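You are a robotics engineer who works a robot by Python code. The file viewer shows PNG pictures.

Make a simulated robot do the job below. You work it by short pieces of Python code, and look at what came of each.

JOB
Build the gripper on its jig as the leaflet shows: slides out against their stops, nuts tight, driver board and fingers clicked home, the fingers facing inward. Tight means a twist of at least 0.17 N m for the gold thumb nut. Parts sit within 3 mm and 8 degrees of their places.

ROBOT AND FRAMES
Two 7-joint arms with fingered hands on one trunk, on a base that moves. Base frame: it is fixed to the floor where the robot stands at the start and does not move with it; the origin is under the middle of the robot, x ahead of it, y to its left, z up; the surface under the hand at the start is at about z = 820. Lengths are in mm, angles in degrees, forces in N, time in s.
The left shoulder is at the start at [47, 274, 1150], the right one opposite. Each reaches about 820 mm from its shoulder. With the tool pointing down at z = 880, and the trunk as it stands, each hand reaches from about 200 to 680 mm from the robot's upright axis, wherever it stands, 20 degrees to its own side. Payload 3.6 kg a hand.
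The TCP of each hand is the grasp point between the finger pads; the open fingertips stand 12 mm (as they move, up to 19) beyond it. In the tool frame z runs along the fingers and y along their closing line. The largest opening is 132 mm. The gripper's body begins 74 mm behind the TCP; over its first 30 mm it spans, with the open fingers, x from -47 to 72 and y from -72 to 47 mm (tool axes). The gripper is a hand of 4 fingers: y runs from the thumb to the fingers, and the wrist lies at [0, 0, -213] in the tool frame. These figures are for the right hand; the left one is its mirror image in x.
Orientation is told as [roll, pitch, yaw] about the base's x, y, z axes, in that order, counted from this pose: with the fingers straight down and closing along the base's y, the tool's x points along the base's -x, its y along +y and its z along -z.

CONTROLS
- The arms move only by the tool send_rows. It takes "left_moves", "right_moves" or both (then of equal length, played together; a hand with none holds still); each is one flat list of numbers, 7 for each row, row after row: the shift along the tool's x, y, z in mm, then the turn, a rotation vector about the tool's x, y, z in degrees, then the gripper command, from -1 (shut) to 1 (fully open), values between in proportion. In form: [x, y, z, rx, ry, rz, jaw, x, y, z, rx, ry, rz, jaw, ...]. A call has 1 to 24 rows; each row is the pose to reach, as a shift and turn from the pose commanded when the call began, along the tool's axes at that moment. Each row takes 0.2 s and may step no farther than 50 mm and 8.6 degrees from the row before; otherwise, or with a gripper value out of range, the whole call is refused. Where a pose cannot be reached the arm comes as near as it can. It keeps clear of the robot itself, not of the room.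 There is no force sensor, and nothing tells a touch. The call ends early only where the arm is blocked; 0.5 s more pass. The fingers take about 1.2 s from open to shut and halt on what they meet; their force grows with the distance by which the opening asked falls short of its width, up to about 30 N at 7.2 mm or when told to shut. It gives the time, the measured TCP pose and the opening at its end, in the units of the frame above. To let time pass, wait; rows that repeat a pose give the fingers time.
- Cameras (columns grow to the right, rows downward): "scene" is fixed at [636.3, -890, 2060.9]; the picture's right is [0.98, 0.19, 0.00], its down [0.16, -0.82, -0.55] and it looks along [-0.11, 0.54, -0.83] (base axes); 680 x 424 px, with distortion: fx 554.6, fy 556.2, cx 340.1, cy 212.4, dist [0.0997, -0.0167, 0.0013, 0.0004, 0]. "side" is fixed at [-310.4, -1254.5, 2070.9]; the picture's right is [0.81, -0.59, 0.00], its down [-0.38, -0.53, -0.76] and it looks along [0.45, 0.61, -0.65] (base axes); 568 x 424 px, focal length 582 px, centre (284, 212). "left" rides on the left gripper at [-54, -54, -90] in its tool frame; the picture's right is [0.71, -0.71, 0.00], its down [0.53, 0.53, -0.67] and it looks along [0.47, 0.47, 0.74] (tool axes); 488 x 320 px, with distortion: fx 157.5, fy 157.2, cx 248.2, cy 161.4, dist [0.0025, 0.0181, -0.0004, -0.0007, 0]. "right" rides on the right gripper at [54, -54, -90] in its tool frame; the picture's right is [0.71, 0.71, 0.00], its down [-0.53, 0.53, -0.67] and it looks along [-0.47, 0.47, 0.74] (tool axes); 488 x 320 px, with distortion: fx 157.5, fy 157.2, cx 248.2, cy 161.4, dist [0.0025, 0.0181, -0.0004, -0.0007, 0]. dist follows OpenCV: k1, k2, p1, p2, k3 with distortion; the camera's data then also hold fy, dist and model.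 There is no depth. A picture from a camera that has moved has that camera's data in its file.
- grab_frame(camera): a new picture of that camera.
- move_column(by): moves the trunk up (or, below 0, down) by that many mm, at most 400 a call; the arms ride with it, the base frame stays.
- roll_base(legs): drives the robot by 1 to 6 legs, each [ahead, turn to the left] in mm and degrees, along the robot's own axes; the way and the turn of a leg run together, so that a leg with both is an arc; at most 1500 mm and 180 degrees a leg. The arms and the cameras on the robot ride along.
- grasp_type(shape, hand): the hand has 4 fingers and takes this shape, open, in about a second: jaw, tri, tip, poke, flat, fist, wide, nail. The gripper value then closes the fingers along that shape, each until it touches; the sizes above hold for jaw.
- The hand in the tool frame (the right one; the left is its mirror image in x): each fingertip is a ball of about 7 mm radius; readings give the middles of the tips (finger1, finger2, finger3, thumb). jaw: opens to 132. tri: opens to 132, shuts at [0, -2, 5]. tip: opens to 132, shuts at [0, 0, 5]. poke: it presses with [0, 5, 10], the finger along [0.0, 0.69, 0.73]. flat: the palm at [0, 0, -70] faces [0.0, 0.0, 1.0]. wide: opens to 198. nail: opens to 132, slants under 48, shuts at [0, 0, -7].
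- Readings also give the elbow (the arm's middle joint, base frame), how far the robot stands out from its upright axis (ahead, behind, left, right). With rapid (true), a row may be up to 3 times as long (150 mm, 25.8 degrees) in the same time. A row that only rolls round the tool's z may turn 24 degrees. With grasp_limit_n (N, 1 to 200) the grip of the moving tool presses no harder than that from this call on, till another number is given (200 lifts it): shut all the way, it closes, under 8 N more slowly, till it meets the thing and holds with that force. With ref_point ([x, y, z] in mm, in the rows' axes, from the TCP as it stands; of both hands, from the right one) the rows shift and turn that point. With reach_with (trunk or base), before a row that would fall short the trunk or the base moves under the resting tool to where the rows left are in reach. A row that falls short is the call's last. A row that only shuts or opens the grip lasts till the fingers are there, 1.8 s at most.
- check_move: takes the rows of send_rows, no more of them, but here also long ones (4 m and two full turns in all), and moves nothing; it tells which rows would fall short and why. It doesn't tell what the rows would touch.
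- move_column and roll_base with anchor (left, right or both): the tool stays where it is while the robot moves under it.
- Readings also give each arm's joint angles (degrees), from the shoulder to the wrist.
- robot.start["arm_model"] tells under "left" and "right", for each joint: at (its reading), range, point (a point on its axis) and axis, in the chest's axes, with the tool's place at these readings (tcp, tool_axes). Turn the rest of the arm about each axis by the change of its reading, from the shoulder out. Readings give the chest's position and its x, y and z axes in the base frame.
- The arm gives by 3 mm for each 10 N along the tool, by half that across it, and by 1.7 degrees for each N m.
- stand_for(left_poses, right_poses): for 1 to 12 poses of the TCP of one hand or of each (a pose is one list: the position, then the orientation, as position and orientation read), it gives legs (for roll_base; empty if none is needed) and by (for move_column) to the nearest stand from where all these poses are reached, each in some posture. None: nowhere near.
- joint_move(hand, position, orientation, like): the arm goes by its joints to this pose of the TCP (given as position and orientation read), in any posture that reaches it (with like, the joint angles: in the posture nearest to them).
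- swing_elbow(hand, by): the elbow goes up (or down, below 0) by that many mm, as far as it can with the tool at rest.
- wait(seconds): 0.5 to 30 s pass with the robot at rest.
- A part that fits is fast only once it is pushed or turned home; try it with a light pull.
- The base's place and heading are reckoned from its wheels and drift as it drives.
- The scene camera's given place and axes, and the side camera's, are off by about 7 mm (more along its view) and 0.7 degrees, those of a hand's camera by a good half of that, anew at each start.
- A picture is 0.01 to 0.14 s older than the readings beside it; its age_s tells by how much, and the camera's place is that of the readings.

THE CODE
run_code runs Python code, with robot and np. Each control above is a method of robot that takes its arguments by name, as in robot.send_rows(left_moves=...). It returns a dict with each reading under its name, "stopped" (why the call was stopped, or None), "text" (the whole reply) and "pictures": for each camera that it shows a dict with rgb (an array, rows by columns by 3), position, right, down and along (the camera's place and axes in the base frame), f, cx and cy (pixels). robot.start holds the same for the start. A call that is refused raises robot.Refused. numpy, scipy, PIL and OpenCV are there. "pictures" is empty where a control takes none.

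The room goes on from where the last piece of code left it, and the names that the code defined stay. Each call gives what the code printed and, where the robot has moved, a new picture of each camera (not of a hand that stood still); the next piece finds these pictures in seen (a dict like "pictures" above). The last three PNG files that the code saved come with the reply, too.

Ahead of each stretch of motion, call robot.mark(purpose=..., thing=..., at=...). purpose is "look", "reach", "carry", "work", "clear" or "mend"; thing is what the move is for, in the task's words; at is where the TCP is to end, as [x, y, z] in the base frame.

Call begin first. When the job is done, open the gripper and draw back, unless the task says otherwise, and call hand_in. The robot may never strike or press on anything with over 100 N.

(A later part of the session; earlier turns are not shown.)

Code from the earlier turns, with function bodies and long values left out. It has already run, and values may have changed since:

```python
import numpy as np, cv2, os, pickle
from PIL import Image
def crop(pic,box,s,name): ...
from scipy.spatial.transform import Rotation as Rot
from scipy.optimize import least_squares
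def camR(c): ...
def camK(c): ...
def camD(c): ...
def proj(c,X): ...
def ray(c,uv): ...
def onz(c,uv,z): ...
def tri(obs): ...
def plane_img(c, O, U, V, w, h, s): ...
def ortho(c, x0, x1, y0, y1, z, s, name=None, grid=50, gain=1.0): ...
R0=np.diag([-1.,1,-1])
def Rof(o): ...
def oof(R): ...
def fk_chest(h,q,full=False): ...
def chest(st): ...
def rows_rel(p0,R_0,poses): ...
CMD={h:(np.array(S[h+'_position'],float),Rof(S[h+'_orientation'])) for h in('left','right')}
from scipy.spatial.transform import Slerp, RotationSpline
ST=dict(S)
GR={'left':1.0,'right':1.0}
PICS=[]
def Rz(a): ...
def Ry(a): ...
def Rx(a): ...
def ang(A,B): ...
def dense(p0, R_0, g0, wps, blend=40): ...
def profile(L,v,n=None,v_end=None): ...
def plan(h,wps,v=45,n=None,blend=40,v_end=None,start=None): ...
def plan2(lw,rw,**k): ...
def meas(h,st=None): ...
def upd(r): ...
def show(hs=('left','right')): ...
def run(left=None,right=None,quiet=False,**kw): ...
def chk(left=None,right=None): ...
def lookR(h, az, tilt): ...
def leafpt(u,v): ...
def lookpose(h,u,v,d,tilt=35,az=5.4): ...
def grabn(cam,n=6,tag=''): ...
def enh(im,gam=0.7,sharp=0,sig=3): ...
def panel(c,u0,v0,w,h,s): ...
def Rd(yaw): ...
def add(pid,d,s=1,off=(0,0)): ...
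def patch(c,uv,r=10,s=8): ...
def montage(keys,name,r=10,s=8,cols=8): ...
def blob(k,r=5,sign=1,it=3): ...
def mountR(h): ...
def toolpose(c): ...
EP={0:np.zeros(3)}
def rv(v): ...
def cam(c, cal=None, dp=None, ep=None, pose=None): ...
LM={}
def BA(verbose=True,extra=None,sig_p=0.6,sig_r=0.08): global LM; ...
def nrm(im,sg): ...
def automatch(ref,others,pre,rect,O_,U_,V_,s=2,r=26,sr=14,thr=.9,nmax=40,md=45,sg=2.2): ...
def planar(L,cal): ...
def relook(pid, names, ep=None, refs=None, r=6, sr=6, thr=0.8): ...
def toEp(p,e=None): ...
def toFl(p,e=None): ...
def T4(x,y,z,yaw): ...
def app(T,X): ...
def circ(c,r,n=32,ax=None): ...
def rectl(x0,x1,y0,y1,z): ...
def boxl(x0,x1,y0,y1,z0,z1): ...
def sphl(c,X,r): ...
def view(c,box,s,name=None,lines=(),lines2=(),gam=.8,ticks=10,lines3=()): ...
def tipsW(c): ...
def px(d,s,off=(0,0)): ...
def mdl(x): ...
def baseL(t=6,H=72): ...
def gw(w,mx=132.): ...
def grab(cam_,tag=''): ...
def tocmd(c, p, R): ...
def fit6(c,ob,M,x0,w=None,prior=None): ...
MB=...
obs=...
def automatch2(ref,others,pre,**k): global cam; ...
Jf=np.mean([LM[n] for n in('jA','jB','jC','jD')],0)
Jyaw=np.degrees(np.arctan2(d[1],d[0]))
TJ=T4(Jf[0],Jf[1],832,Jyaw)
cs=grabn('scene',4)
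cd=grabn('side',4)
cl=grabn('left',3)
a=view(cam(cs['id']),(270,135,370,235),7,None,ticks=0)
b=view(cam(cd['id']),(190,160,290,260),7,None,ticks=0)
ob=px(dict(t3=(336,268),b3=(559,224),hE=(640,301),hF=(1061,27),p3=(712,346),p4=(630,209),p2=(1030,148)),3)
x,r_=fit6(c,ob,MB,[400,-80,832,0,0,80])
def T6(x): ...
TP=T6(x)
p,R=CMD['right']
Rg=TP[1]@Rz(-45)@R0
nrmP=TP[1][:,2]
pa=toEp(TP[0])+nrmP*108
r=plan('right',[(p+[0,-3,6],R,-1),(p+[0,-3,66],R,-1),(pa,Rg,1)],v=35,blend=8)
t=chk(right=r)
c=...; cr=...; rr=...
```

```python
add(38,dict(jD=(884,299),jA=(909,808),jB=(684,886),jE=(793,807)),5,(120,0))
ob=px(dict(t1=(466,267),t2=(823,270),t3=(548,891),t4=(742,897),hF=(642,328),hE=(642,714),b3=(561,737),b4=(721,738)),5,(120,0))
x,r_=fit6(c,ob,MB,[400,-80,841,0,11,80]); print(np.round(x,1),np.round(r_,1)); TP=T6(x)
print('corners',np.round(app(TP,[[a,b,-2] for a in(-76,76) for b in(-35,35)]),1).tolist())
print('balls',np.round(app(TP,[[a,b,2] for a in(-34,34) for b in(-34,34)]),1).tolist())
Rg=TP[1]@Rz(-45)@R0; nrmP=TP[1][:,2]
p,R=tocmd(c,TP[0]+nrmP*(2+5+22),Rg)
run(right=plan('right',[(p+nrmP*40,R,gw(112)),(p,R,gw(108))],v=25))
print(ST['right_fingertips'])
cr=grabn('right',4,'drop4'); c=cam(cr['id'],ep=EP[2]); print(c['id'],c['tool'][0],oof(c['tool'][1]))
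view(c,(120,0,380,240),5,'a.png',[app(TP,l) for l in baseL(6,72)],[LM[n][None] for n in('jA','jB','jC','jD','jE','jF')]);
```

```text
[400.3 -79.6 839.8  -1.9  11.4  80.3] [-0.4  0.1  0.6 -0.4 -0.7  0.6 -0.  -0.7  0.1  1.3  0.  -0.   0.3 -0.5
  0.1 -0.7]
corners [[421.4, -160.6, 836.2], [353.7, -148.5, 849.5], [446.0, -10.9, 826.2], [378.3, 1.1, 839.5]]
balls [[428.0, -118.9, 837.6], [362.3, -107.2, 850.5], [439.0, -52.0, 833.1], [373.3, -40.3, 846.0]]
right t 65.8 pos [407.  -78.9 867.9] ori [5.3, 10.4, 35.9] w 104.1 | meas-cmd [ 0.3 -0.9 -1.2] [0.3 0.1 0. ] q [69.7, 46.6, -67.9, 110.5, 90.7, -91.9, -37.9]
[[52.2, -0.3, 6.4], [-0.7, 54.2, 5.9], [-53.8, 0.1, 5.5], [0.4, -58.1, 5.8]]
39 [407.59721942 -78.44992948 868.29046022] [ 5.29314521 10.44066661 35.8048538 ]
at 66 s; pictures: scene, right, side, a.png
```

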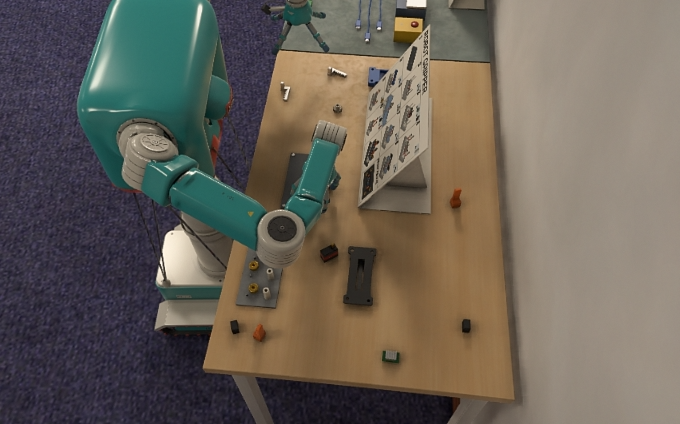

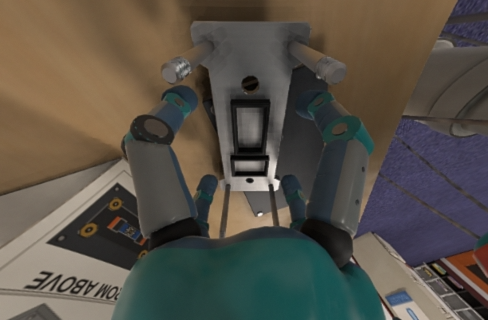

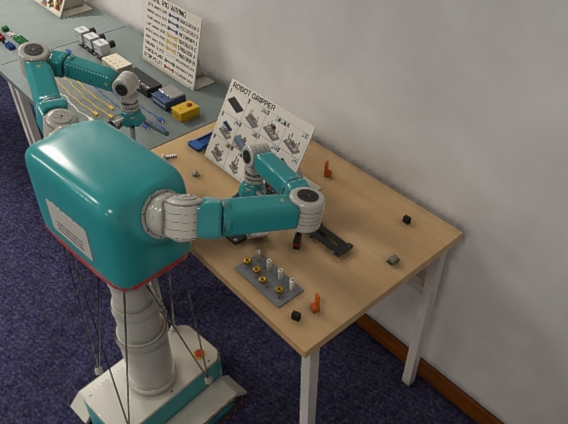

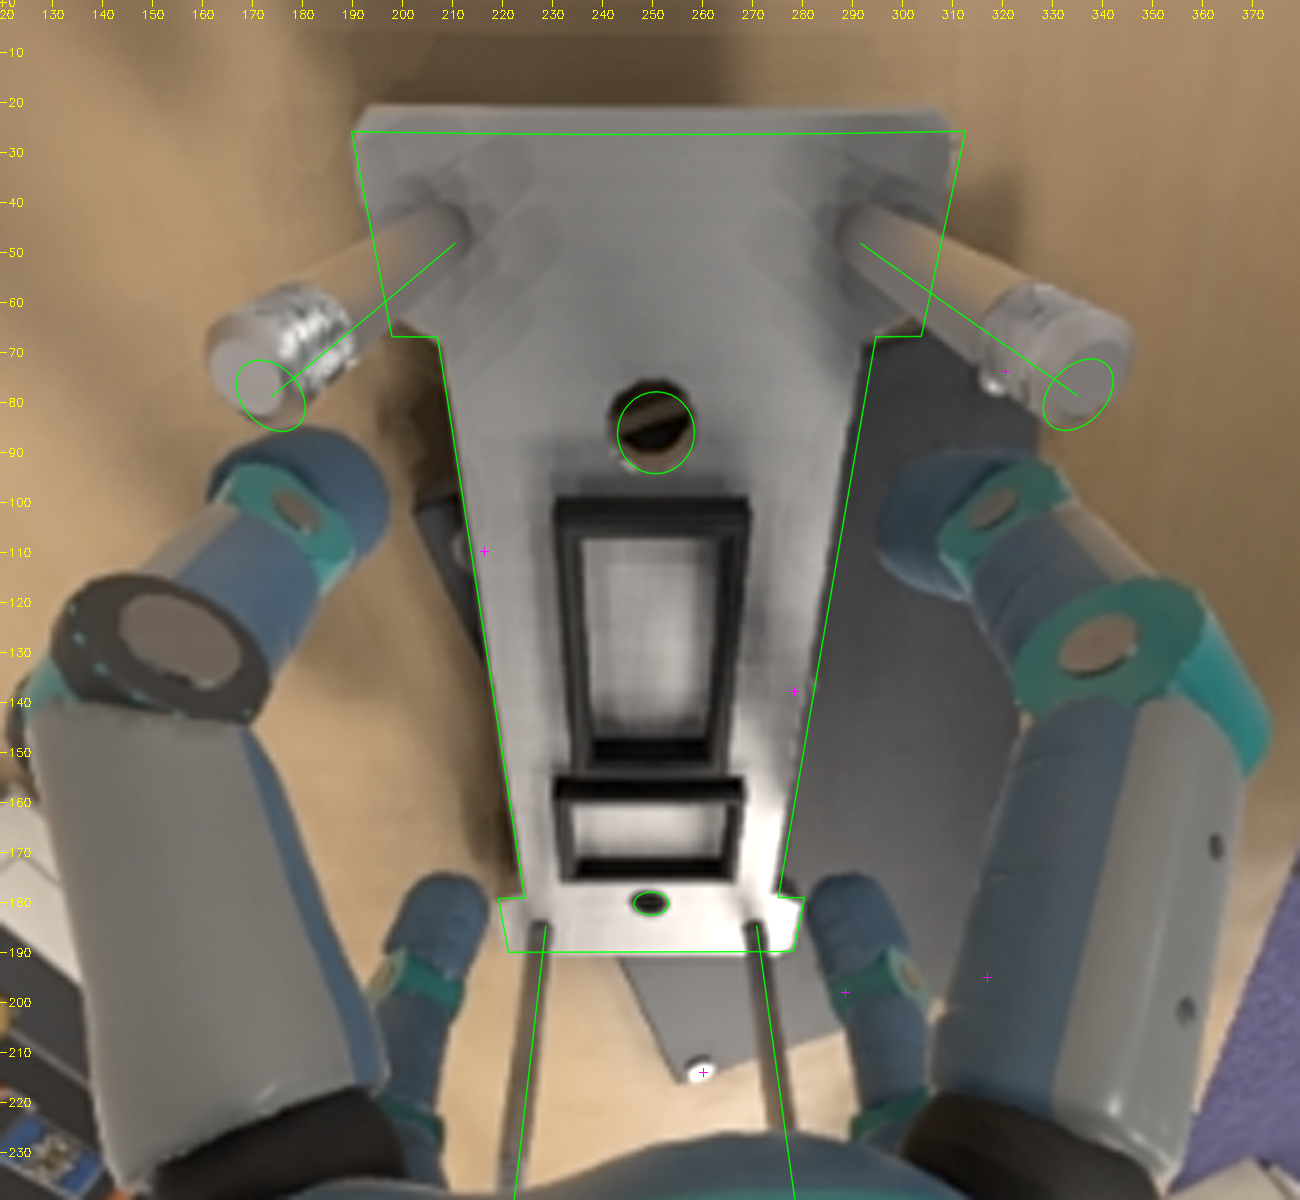

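```python
BO={16:px(dict(t1=(413,243),t2=(796,238),t3=(524,910),t4=(729,908),hF=(620,330),hE=(628,722)),5,(120,0))}
for i in obs: BO[i]=px(obs[i],5,(120,0))
BO[24]=px(dict(t1=(946,240),t2=(1133,505),t3=(437,791),t4=(624,899),hF=(874,385),hE=(597,671)),5,(100,0))
BO[25]=px(dict(t1=(1366,585),hF=(964,581),hE=(533,921),b4=(604,988),b1=(1012,296)),5,(100,0))
BO[38]=ob
BO[39]=px(dict(t1=(246,378),t2=(1086,393),hF=(652,425),hE=(649,902),b3=(540,928),b4=(753,928)),5,(120,0))
ids=[16,17,18,19,20,24,25]
def mk(m):
    M=dict(MB); 
    for k in('t1','t2','t3','t4'): M[k]=[M[k][0],M[k][1],m[0]]
    M['hF']=[m[1],0,6];M['hE']=[m[2],0,6]; return M
def f(x):
    M=mk(x[:3]); r=[]
    for j,i in enumerate(ids):
        y=x[3+6*j:9+6*j]; r+= [(proj(cam(i),app(T6(y),[M[k] for k in BO[i]]))-np.array(list(BO[i].values()))).ravel(),y[3:5]/0.15*.3]
    return np.concatenate(r)
s=least_squares(f,np.r_[72,-44,58,np.tile([795,-179,821,0,0,-80],len(ids))]); print(np.round(s.x[:3],2),np.round(s.x[3:].reshape(-1,6),2).tolist(),np.sqrt(np.mean(s.fun**2)))
MB=mk(s.x[:3])
x,r_=fit6(c,BO[39],MB,[400,-80,841,0,11,80]); print(np.round(x,1),np.round(r_,1)); TP=T6(x)
print('corners',np.round(app(TP,[[a,b,-2] for a in(-76,76) for b in(-35,35)]),1).tolist())
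B=app(TP,[[a,b,2] for a in(-34,34) for b in(-34,34)]); print('balls in jig frame',np.round((B-TJ[0])@TJ[1],1).tolist())
print('dowel top in plate frame',TP[1].T@(LM['jF']+[0,0,.4]-TP[0]))
print('jig edge in plate frame',np.round((app(TJ,[[u,-55,0] for u in(-95,-60,-20,0,20)]+[[-86,-46,2]])-TP[0])@TP[1],1))
```

```text
[ 72.63 -43.99  57.72] [[796.07, -178.62, 820.65, -0.21, -0.01, -80.19], [796.51, -178.25, 821.56, 0.03, -0.2, -80.11], [794.78, -178.98, 822.8, 0.17, -0.07, -80.13], [794.44, -178.9, 821.69, 0.2, 0.04, -80.12], [795.76, -178.89, 821.46, 0.1, 0.01, -79.93], [794.4, -179.18, 820.69, -0.03, -0.03, -79.38], [793.9, -179.61, 821.3, 0.14, 0.06, -79.55]] 0.2198677557750236
[400.7 -80.7 840.9  -1.8  12.   79.7] [-0.1  0.3  0.1 -0.5  0.6  0.7 -0.5  0.2 -0.1 -0.7 -0.2 -0.1]
corners [[421.0, -161.9, 837.1], [353.6, -149.1, 851.1], [447.1, -12.5, 826.7], [379.7, 0.3, 840.7]]
balls in jig frame [[-99.7, -48.9, 6.4], [-81.2, 15.1, 19.9], [-34.3, -66.8, 1.7], [-15.8, -2.8, 15.3]]
dowel top in plate frame [ 6.55986087 28.09802817 -4.08305691]
jig edge in plate frame [[-27.4 -39.7  -2.9]
 [  6.3 -30.2  -2.5]
 [ 44.7 -19.3  -2. ]
 [ 64.  -13.9  -1.8]
 [ 83.2  -8.4  -1.5]
 [-21.3 -28.4  -2.7]]
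at 66 s; pictures: none, as the robot has not moved
```

```python
Rg=TP[1]@Rz(-45)@R0; nrmP=TP[1][:,2]
p,R=tocmd(c,TP[0]+nrmP*7.2,Rg)
g=GR['right']
run(right=plan('right',[(p,R,g)],v=10)+[(p,R,-1)],grasp_limit_n=20)
print(ST['right_fingertips'])
cr=grabn('right',2,'drop5'); c=cam(cr['id'],ep=EP[2]); print(c['id'],c['tool'][0],oof(c['tool'][1]))
view(c,(110,0,390,240),5,'a.png',[app(TP,l) for l in baseL(6,72.6)],[sphl(c,X,7) for X in tipsW(c)]);
```

```text
right t 68.6 pos [401.7 -79.9 849.3] ori [5.1, 11.1, 35.4] w 77.4 | meas-cmd [0.4 0.2 0.5] [-0.1  0.1  0.2] q [67.8, 46.2, -69.4, 110.7, 88.6, -90.8, -37.3]
[[43.0, 0.5, 5.2], [-0.1, 44.7, 4.6], [-45.3, -0.3, 4.9], [0.4, -47.8, 4.8]]
40 [401.34722927 -80.72411087 848.5205797 ] [ 5.03055154 11.15168498 35.2745001 ]
at 69 s; pictures: scene, right, side, a.png
```

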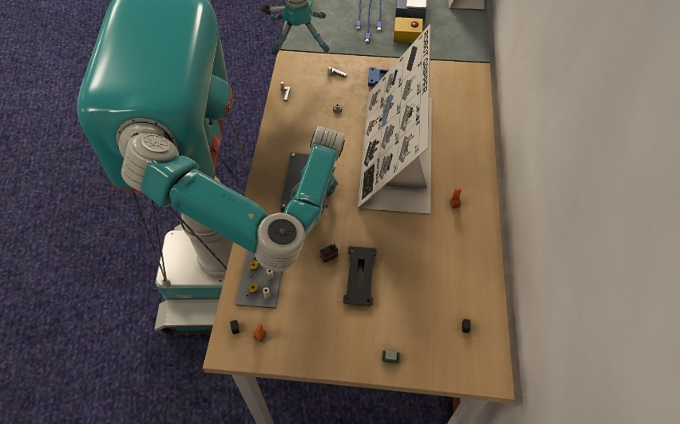

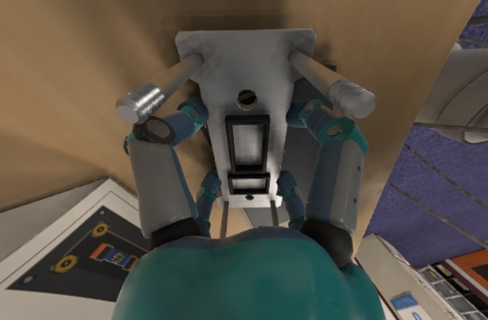

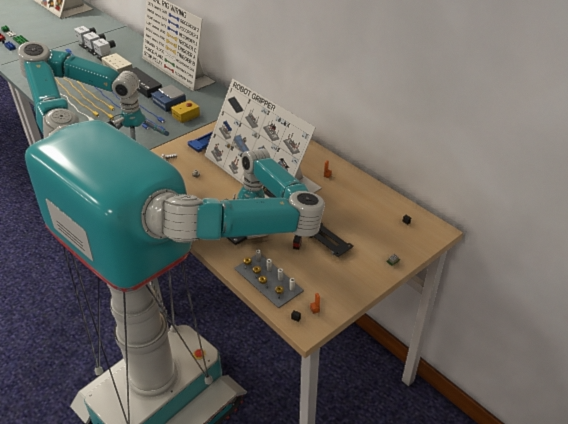

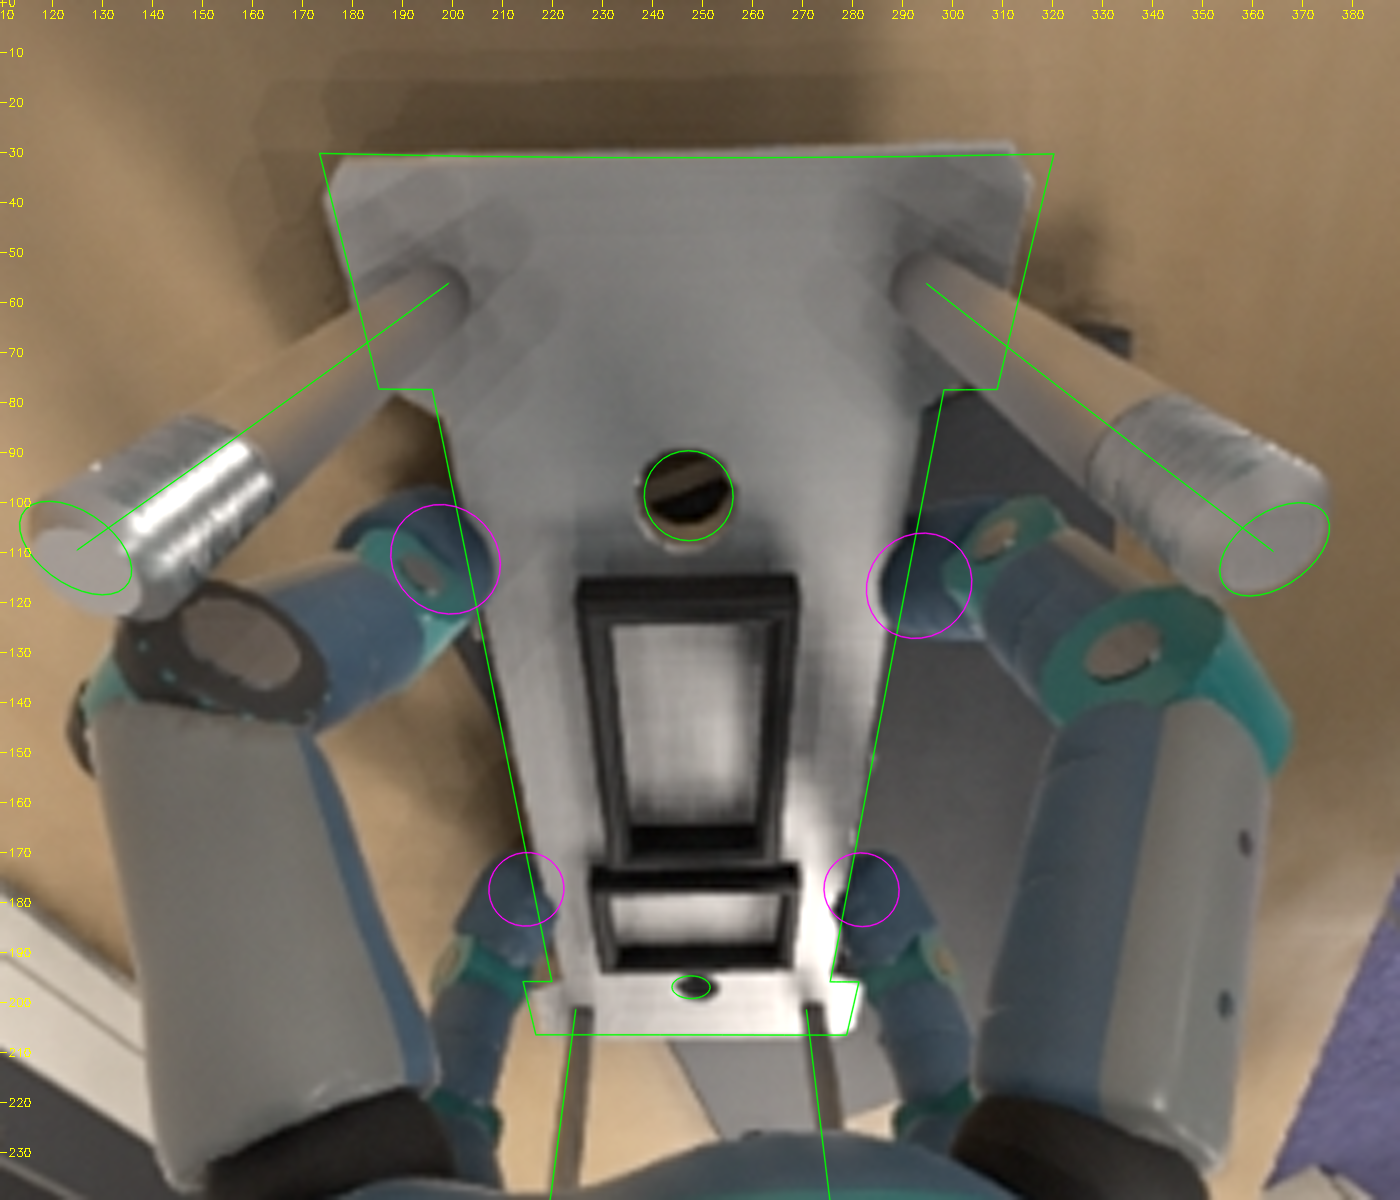

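```python
robot.mark(purpose='carry',thing='base plate',at=[370,-26,845])
p,R=CMD['right']
run(right=plan('right',[(p+[0,0,5],R,-1),(p+[-3,3,11],Slerp([0,1],Rot.from_matrix([R,Rd(50.4)]))(.6).as_matrix(),-1)],v=15,blend=5))
print(ST['right_fingertips'])
cr=grab('right','drop6'); c=cam(cr['id'],ep=EP[2]); print(c['id'],c['tool'][0],oof(c['tool'][1]))
def rel(Ta,Tb): return (Ta[1].T@(Tb[0]-Ta[0]),Ta[1].T@Tb[1])
def mul(Ta,Tb): return (Ta[0]+Ta[1]@Tb[0],Ta[1]@Tb[1])
def inv(T): return (-T[1].T@T[0],T[1].T)
G=rel(cam(40,ep=EP[2])['tool'],TP)
view(c,(110,0,390,240),5,'a.png',[app(mul(c['tool'],G),l) for l in baseL(6,72.6)],[sphl(c,X,7) for X in tipsW(c)]);
```

```text
right t 70.2 pos [397.3 -75.9 861. ] ori [2.3, 4.4, 44.1] w 76.3 | meas-cmd [-1.   1.2  1.2] [-0.2  0.1 -0.1] q [70.6, 47.7, -70.6, 117.8, 83.9, -89.4, -39.8]
[[43.0, 0.5, 5.2], [-0.2, 44.3, 5.6], [-45.3, -0.3, 4.9], [0.6, -45.7, 5.1]]
41 [397.40107533 -76.45891997 860.60175035] [ 2.34106437  4.39161583 44.03343563]
at 70 s; pictures: scene, right, side, a.png
```

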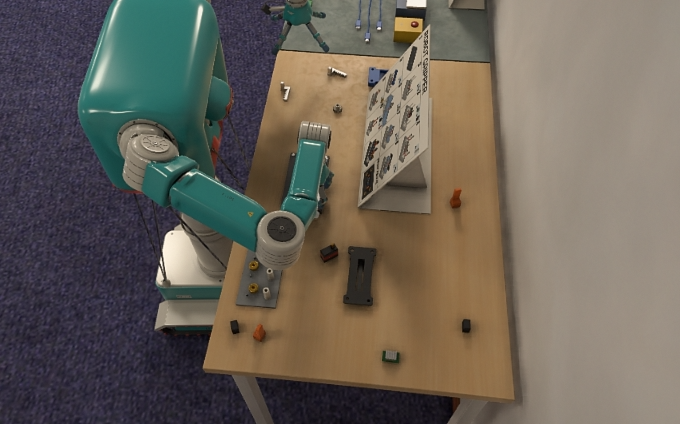

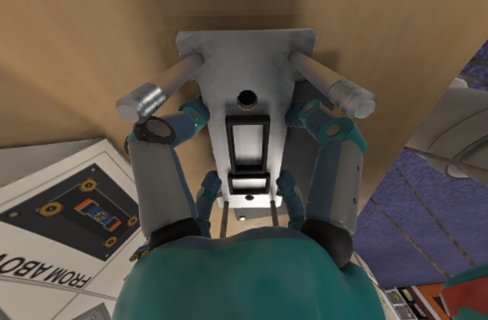

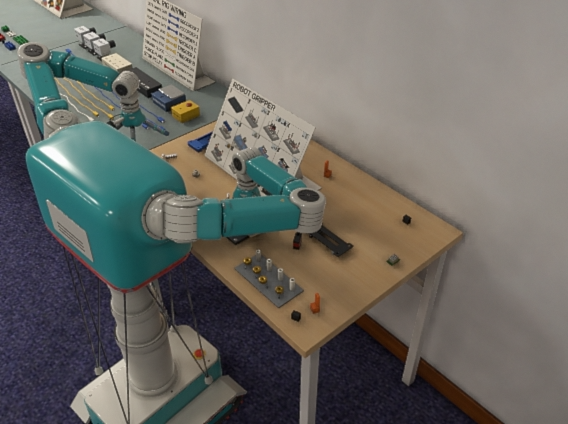

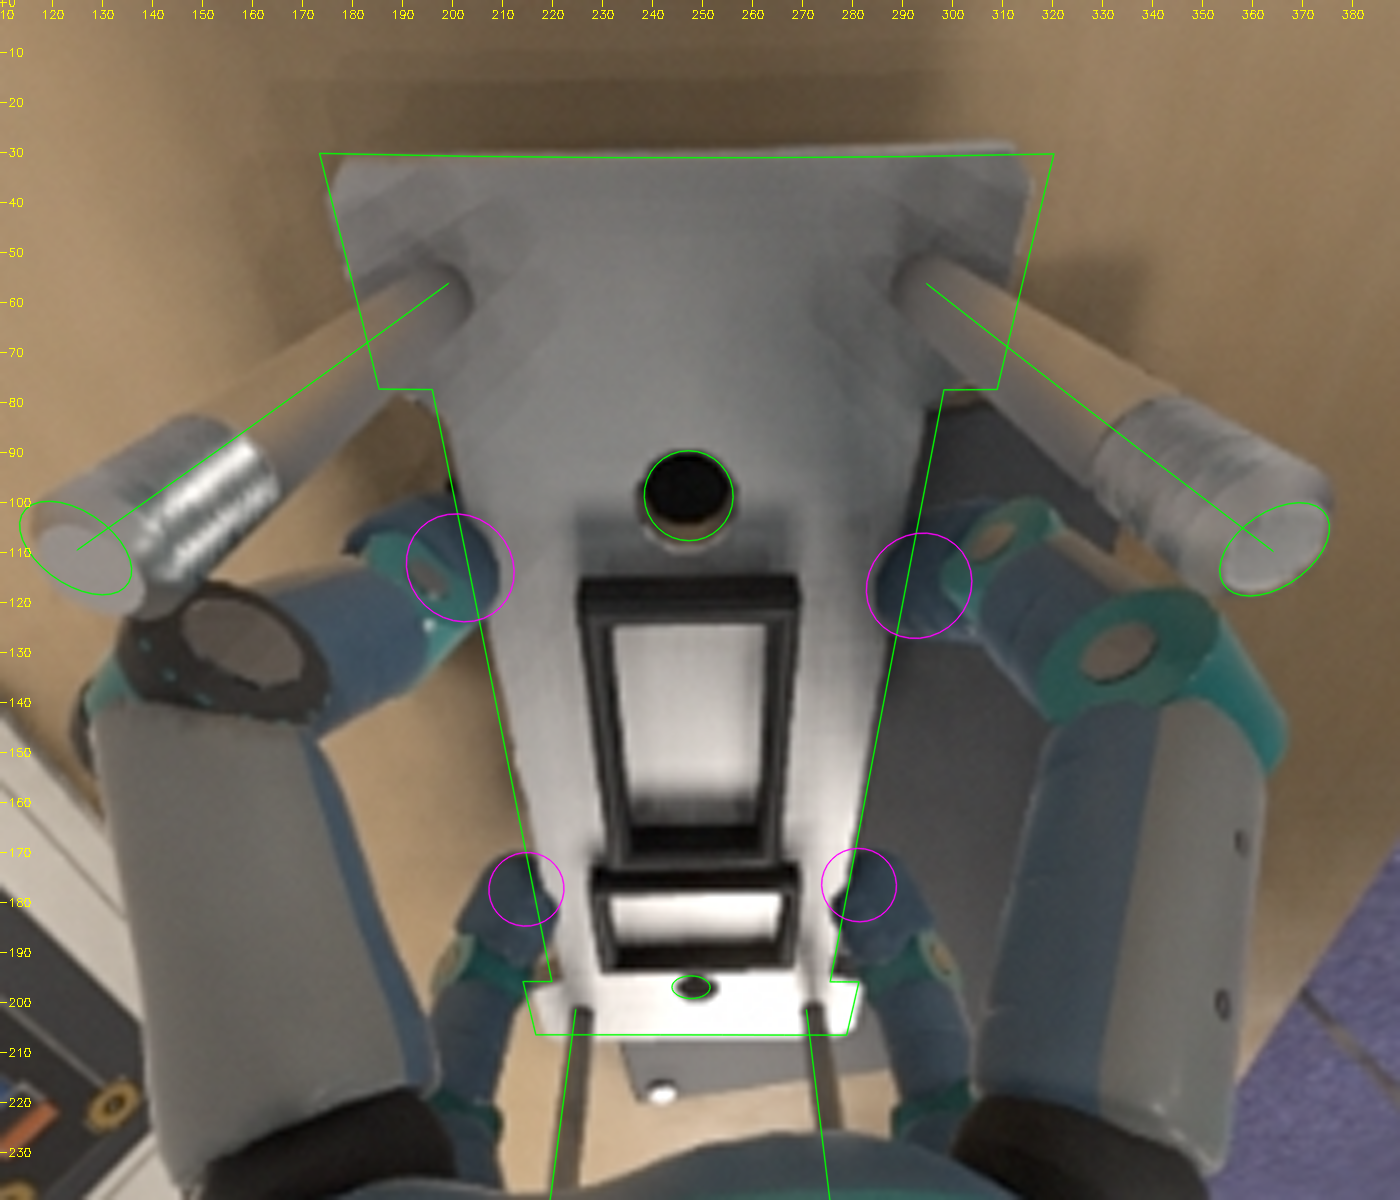

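```python
BO[41]=px(dict(t1=(86,563),t2=(1276,551),hF=(687,499),hE=(695,988),b3=(582,1012),b4=(813,1008)),5,(110,0))
x,r_=fit6(c,BO[41],MB,[397,-76,853,0,4,89]); print(np.round(x,1),np.round(r_,1)); G=rel(c['tool'],T6(x)); print(G[0],oof(G[1]@R0@R0))
def place(T_obj,G): return mul(T_obj,inv(G))
tp,tR=place(T4(Jf[0],Jf[1],848.5,Jyaw),G)
p,R=tocmd(c,tp,tR)
run(right=plan('right',[(p,R,-1)],v=18))
cr=grabn('right',4,'hover'); c=cam(cr['id'],ep=EP[2]); print(c['id'],c['tool'][0],oof(c['tool'][1]),tp,oof(tR))
view(c,(110,0,390,240),5,'a.png',[app(mul(c['tool'],G),l) for l in baseL(6,72.6)],[LM[n][None] for n in('jA','jB','jC','jD','jE','jF')]+[app(TJ,rectl(-95,95,-55,55,0))]);
```

```text
[397.2 -75.9 853.   -0.9   4.6  89.5] [-0.   0.2 -0.  -0.2  0.3  0.1  0.2 -0.1 -0.2 -0.2 -0.3  0.2]
[-0.87505169  0.25002388  7.56266143] [  0.22440669  -0.48457148 -45.56160641]
right t 71.7 pos [369.5 -28.  852.4] ori [-0.2, 0.4, 49.7] w 76.3 | meas-cmd [-1.1 -1.  -2.8] [-0.1  0.  -0.3] q [72.8, 38.3, -73.4, 119.3, 77.3, -90.0, -34.3]
42 [368.75686661 -27.24057395 852.62735201] [-0.25047019  0.43792419 49.6348953 ] [369.61735792 -26.37027614 856.07078557] [-0.18887043  0.49949529 49.84449676]
at 72 s; pictures: scene, right, side, a.png
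```

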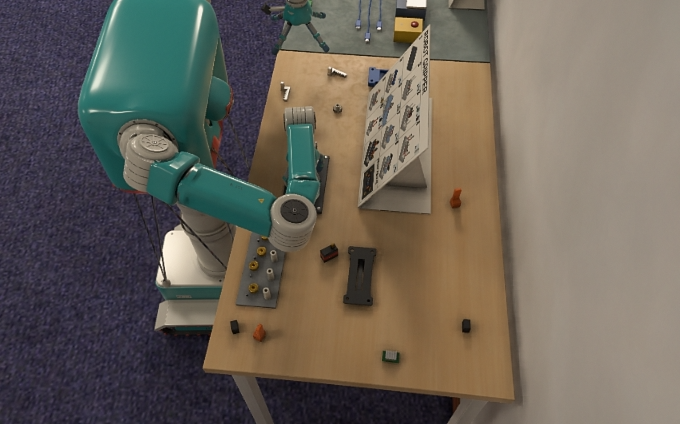

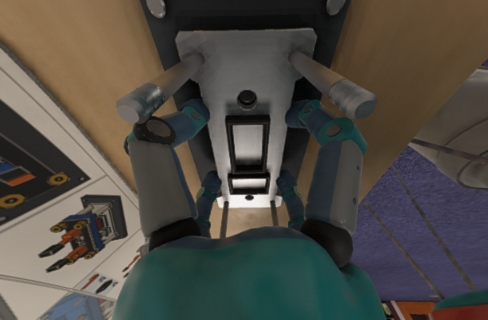

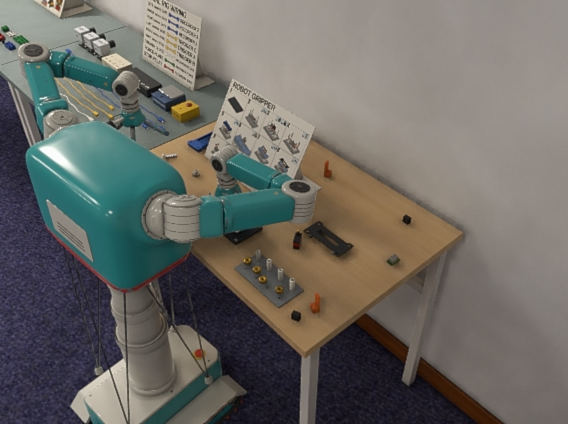

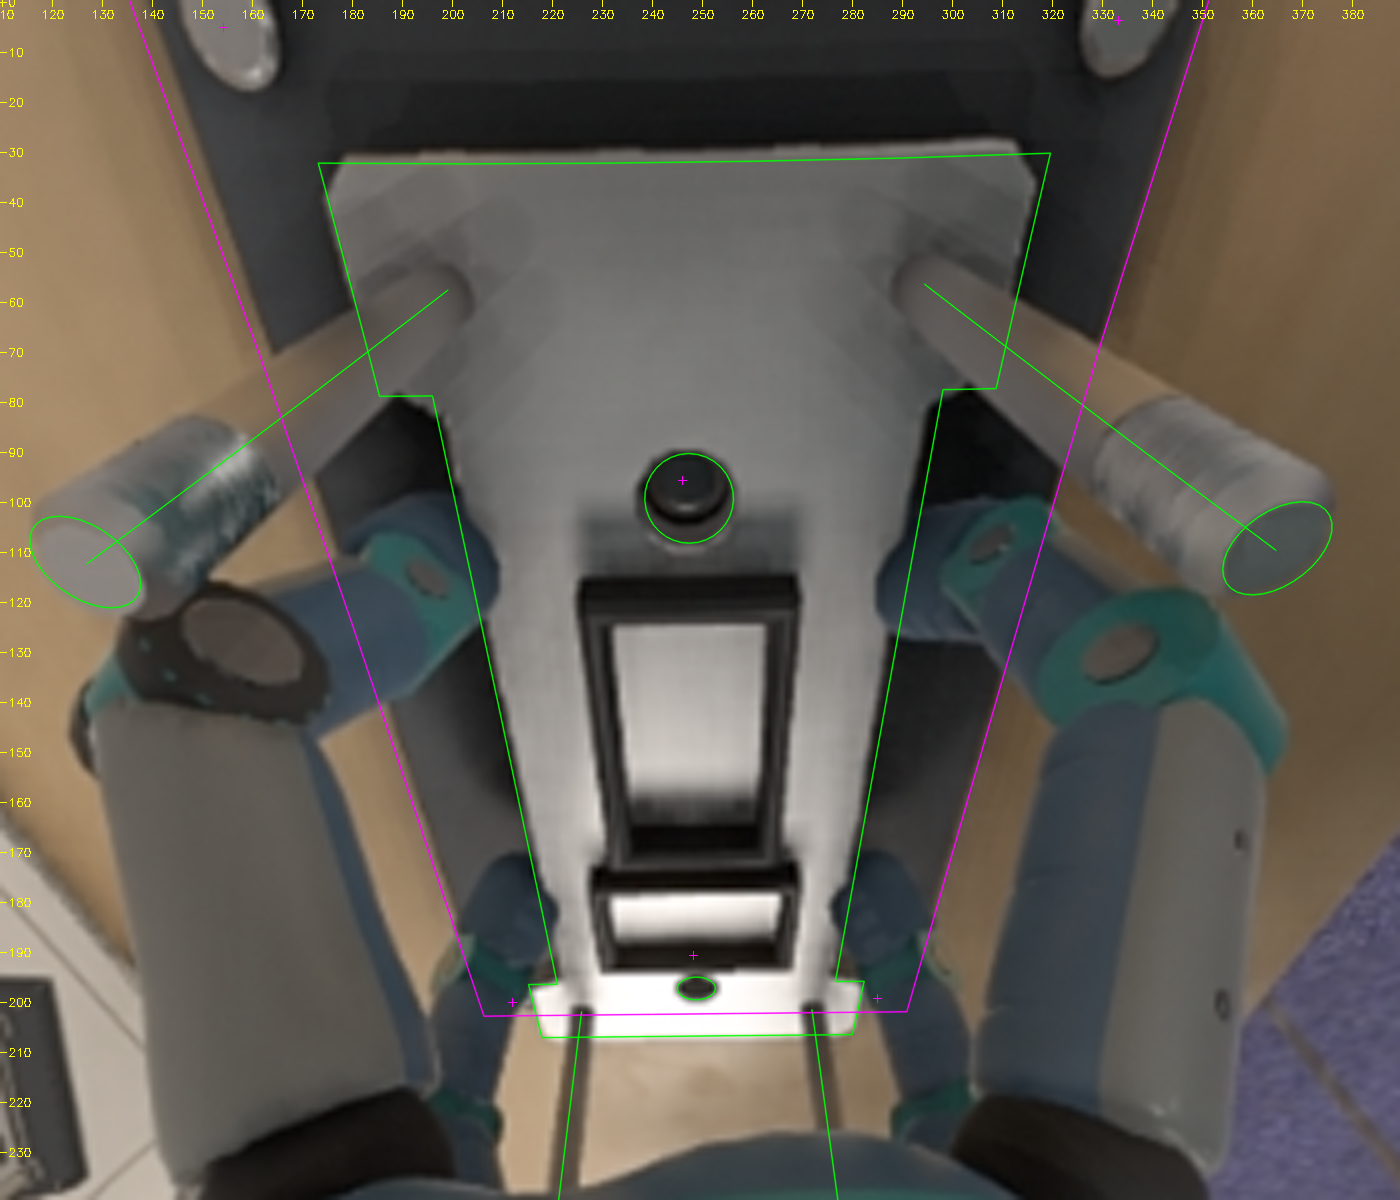

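```python
def samp(line,step=3.):
    line=np.asarray(line,float); P_=[];T_=[]
    d=np.r_[0,np.cumsum(np.linalg.norm(np.diff(line,axis=0),axis=1))]; n=max(int(round(d[-1]/step)),1)
    for u in (np.arange(n)+.5)/n*d[-1]:
        i=min(np.searchsorted(d,u)-1,len(line)-2); t=(line[i+1]-line[i])/(d[i+1]-d[i]); P_.append(line[i]+t*(u-d[i])); T_.append(t)
    return np.array(P_),np.array(T_)
def edges(c,Pw,Tw,w=3.,thr=4.,img=None):
    F=(c.get('f32',c['rgb']) if img is None else img).astype(np.float32)
    if F.ndim==2: F=F[...,None]
    q=proj(c,Pw); t=proj(c,Pw+Tw*.2)-q; t/=np.linalg.norm(t,axis=1,keepdims=True)+1e-12; n=np.c_[-t[:,1],t[:,0]]
    g=np.arange(-w-.5,w+.51,.125); acc=0
    for a in(-.7,0,.7):
        X=np.nan_to_num(q[:,None]+n[:,None]*g[None,:,None]+t[:,None]*a,nan=-50).astype(np.float32)
        acc=acc+cv2.remap(F,X[...,0],X[...,1],cv2.INTER_CUBIC,borderMode=cv2.BORDER_REPLICATE).reshape(len(q),len(g),-1)/3
    d=np.linalg.norm(acc[:,8:]-acc[:,:-8],axis=2)/np.sqrt(acc.shape[2]); gg=g[4:-4]
    j=(d*np.exp(-.5*(gg/(w*.9))**2)).argmax(1)
    for _ in range(6):
        jl=np.clip(j-1,0,len(gg)-1);jr=np.clip(j+1,0,len(gg)-1);I=np.arange(len(j)); j=np.where(d[I,jl]>d[I,j],jl,np.where(d[I,jr]>d[I,j],jr,j))
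    H_,W_=F.shape[:2]; m=q+n*gg[j][:,None]
    ok=(j>0)&(j<len(gg)-1)&(d[np.arange(len(j)),j]>thr)&(m[:,0]>1)&(m[:,1]>1)&(m[:,0]<W_-2)&(m[:,1]<H_-2)
    return m,n,ok
def efit(views,x0,ws=(4,2.5,1.5),step=2.,prior=None,thr=4.,pts=None,verbose=True,fs=.4):
    # views: list of (camera, f(x)->list of 3D polylines); pts: f(x)->extra residuals in px
    x=np.array(x0,float); x0=x.copy()
    ns=[[max(int(round(np.linalg.norm(np.diff(np.asarray(l,float),axis=0),axis=1).sum()/step)),1) for l in f(x)] for c,f in views]
    def S_(f,x,n_):
        A=[];B=[]
        for l,n in zip(f(x),n_):
            l=np.asarray(l,float); u=(np.arange(n)+.5)/n*(len(l)-1); i=np.minimum(u.astype(int),len(l)-2); t=l[i+1]-l[i]
            A.append(l[i]+t*(u-i)[:,None]); B.append(t/(np.linalg.norm(t,axis=1,keepdims=True)+1e-12))
        return np.concatenate(A),np.concatenate(B)
    for w in ws:
        E=[edges(c,*S_(f,x,n_),w,thr,c.get('eimg')) for (c,f),n_ in zip(views,ns)]
        def res(x):
            r=[(((proj(c,S_(f,x,n_)[0])-m)*n).sum(1))[ok] for (c,f),n_,(m,n,ok) in zip(views,ns,E)]
            if pts is not None: r.append(np.ravel(pts(x)))
            if prior is not None: r.append((x-x0)*prior)
            return np.concatenate(r)
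        s=least_squares(res,x,loss='soft_l1',f_scale=fs); x=s.x
    if verbose:
        k=sum(e[2].sum() for e in E); print('efit',np.round(x,2).tolist(),'n',k,'/',sum(len(e[2]) for e in E),'med',round(float(np.median(np.abs(s.fun[:k]))),2),'rms',round(float(np.sqrt(np.mean(s.fun[:k]**2))),2),'sd',np.round(.4*np.sqrt(np.diag(np.linalg.pinv(s.jac.T@s.jac))),2).tolist())
    return x
def seg(a,b): return np.array([a,b],float)
def arc(c_,r,a0,a1,n=24):
    a=np.radians(np.linspace(a0,a1,n)); return np.array(c_,float)+np.c_[r*np.cos(a),r*np.sin(a),0*a]
# jig size and screw heads from the clear picture 10
c10=cam(10)
def jl(x,T=None):
    T=T or T4(x[0],x[1],832,x[2]); a,b,r=x[3:6]
    return [app(T,l) for l in [seg([-a,-b,0],[a,-b,0]),seg([a,-b,0],[a,b,0]),seg([-a,-b,0],[-a,b,0]),seg([-a,b,0],[a,b,0])]+[circ([u,v,2],r) for u in(-86,86) for v in(-46,46)]]
xj=efit([(c10,jl)],[Jf[0],Jf[1],Jyaw,95,55,4])
view(c10,(105,40,320,160),6,'b.png',jl(xj)+[app(TJ,circ([-44,0,9.6],4.5)),app(TJ,circ([58,0,9.6],3))])
def jl2(x):
    T=T4(x[0],x[1],x[3],x[2]); a,b,r=xj[3:6]
    return [app(T,l) for l in [seg([-88,v,0],[-52,v,0]) for v in(-b,b)]+[seg([5,v,0],[55,v,0]) for v in(-b,b)]+[arc([-86,v,2],r,-100,100) for v in(-46,46)]]
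x2=efit([(c,jl2)],[Jf[0],Jf[1],Jyaw,832])
Tj=T4(x2[0],x2[1],x2[3],x2[2]); Tp=mul(c['tool'],G); d=rel(Tj,Tp); print('plate in jig',d[0],Rot.from_matrix(d[1]).as_rotvec(degrees=True))
view(c,(215,75,280,125),16,'a.png',[app(Tp,circ([-44,0,6],6)),app(Tp,circ([-44,0,-2],5.5))],[app(Tj,circ([-44,0,10],4))],gam=.45);
```

```text
efit [369.95, -25.63, 95.21, 93.86, 54.15, 4.3] n 337 / 352 med 0.13 rms 0.28 sd [0.04, 0.05, 0.04, 0.05, 0.04, 0.09]
efit [369.52, -25.75, 95.24, 831.87] n 95 / 100 med 0.11 rms 0.17 sd [0.05, 0.07, 0.04, 0.08]
plate in jig [-0.68710223  0.46192226 13.18569827] [-0.08708877  0.00090726 -0.04551186]
at 72 s; pictures: b.png, a.png
```

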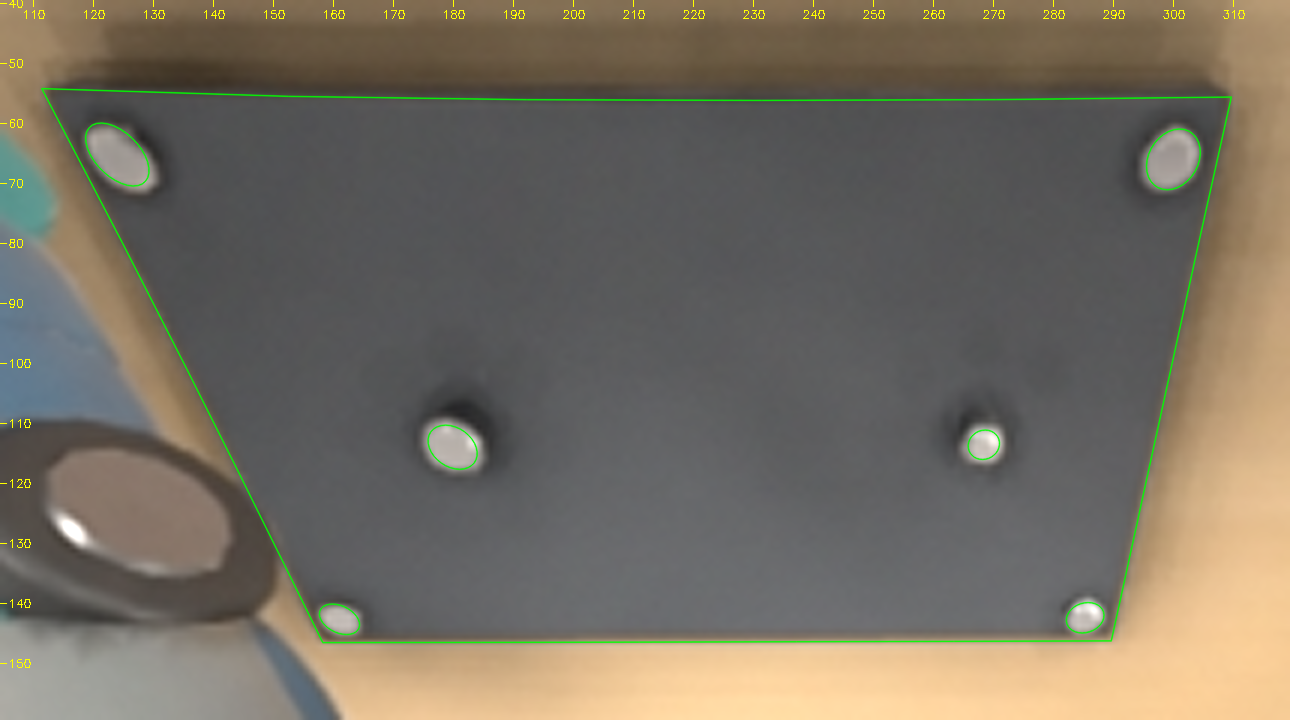

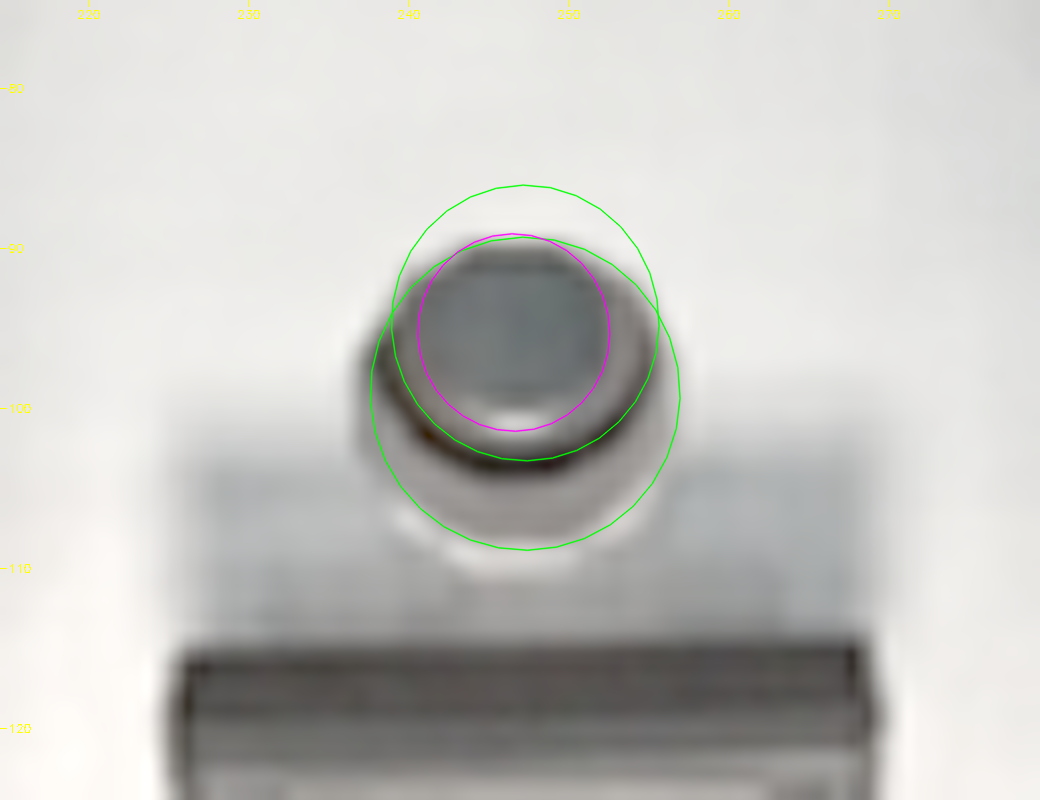

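```python
p,R=CMD['right']
p=p+Tj[1]@[0.45,-0.25,0]
robot.mark(purpose='carry',thing='base plate',at=[369.5,-26,844])
run(right=[(p+[0,0,-d],R,-1) for d in(0.5,2.5,4.5,6.5,8,9)])
print(ST['right_fingertips'])
cr=grabn('right',3,'seat'); c=cam(cr['id'],ep=EP[2]); print(c['id'],c['tool'][0],oof(c['tool'][1]))
x2=efit([(c,jl2)],x2,ws=(6,3,1.5)); Tj=T4(x2[0],x2[1],x2[3],x2[2]); Tp=mul(c['tool'],G); d=rel(Tj,Tp); print('plate in jig',d[0],Rot.from_matrix(d[1]).as_rotvec(degrees=True))
view(c,(110,0,390,240),5,'a.png',[app(Tp,l) for l in baseL(6,72.6)],jl2(x2));
```

```text
right t 73.4 pos [369.3 -26.5 846.9] ori [-0.1, 0.6, 50.0] w 75.8 | meas-cmd [-1.5 -0.   0.7] [-0.2  0.2 -0.1] q [72.2, 38.0, -74.0, 118.7, 76.5, -89.4, -35.1]
[[43.0, 0.5, 5.2], [-0.2, 44.3, 5.6], [-45.3, -0.3, 4.9], [0.6, -45.7, 5.1]]
43 [369.49015364 -26.58665589 847.06370196] [-0.12967094  0.58928822 49.89089792]
efit [369.63, -25.38, 95.15, 833.24] n 94 / 100 med 0.12 rms 0.19 sd [0.04, 0.07, 0.04, 0.07]
plate in jig [-0.46634628 -0.15433849  6.25302791] [0.1055048  0.02087567 0.29737384]
at 73 s; pictures: scene, right, side, a.png
```

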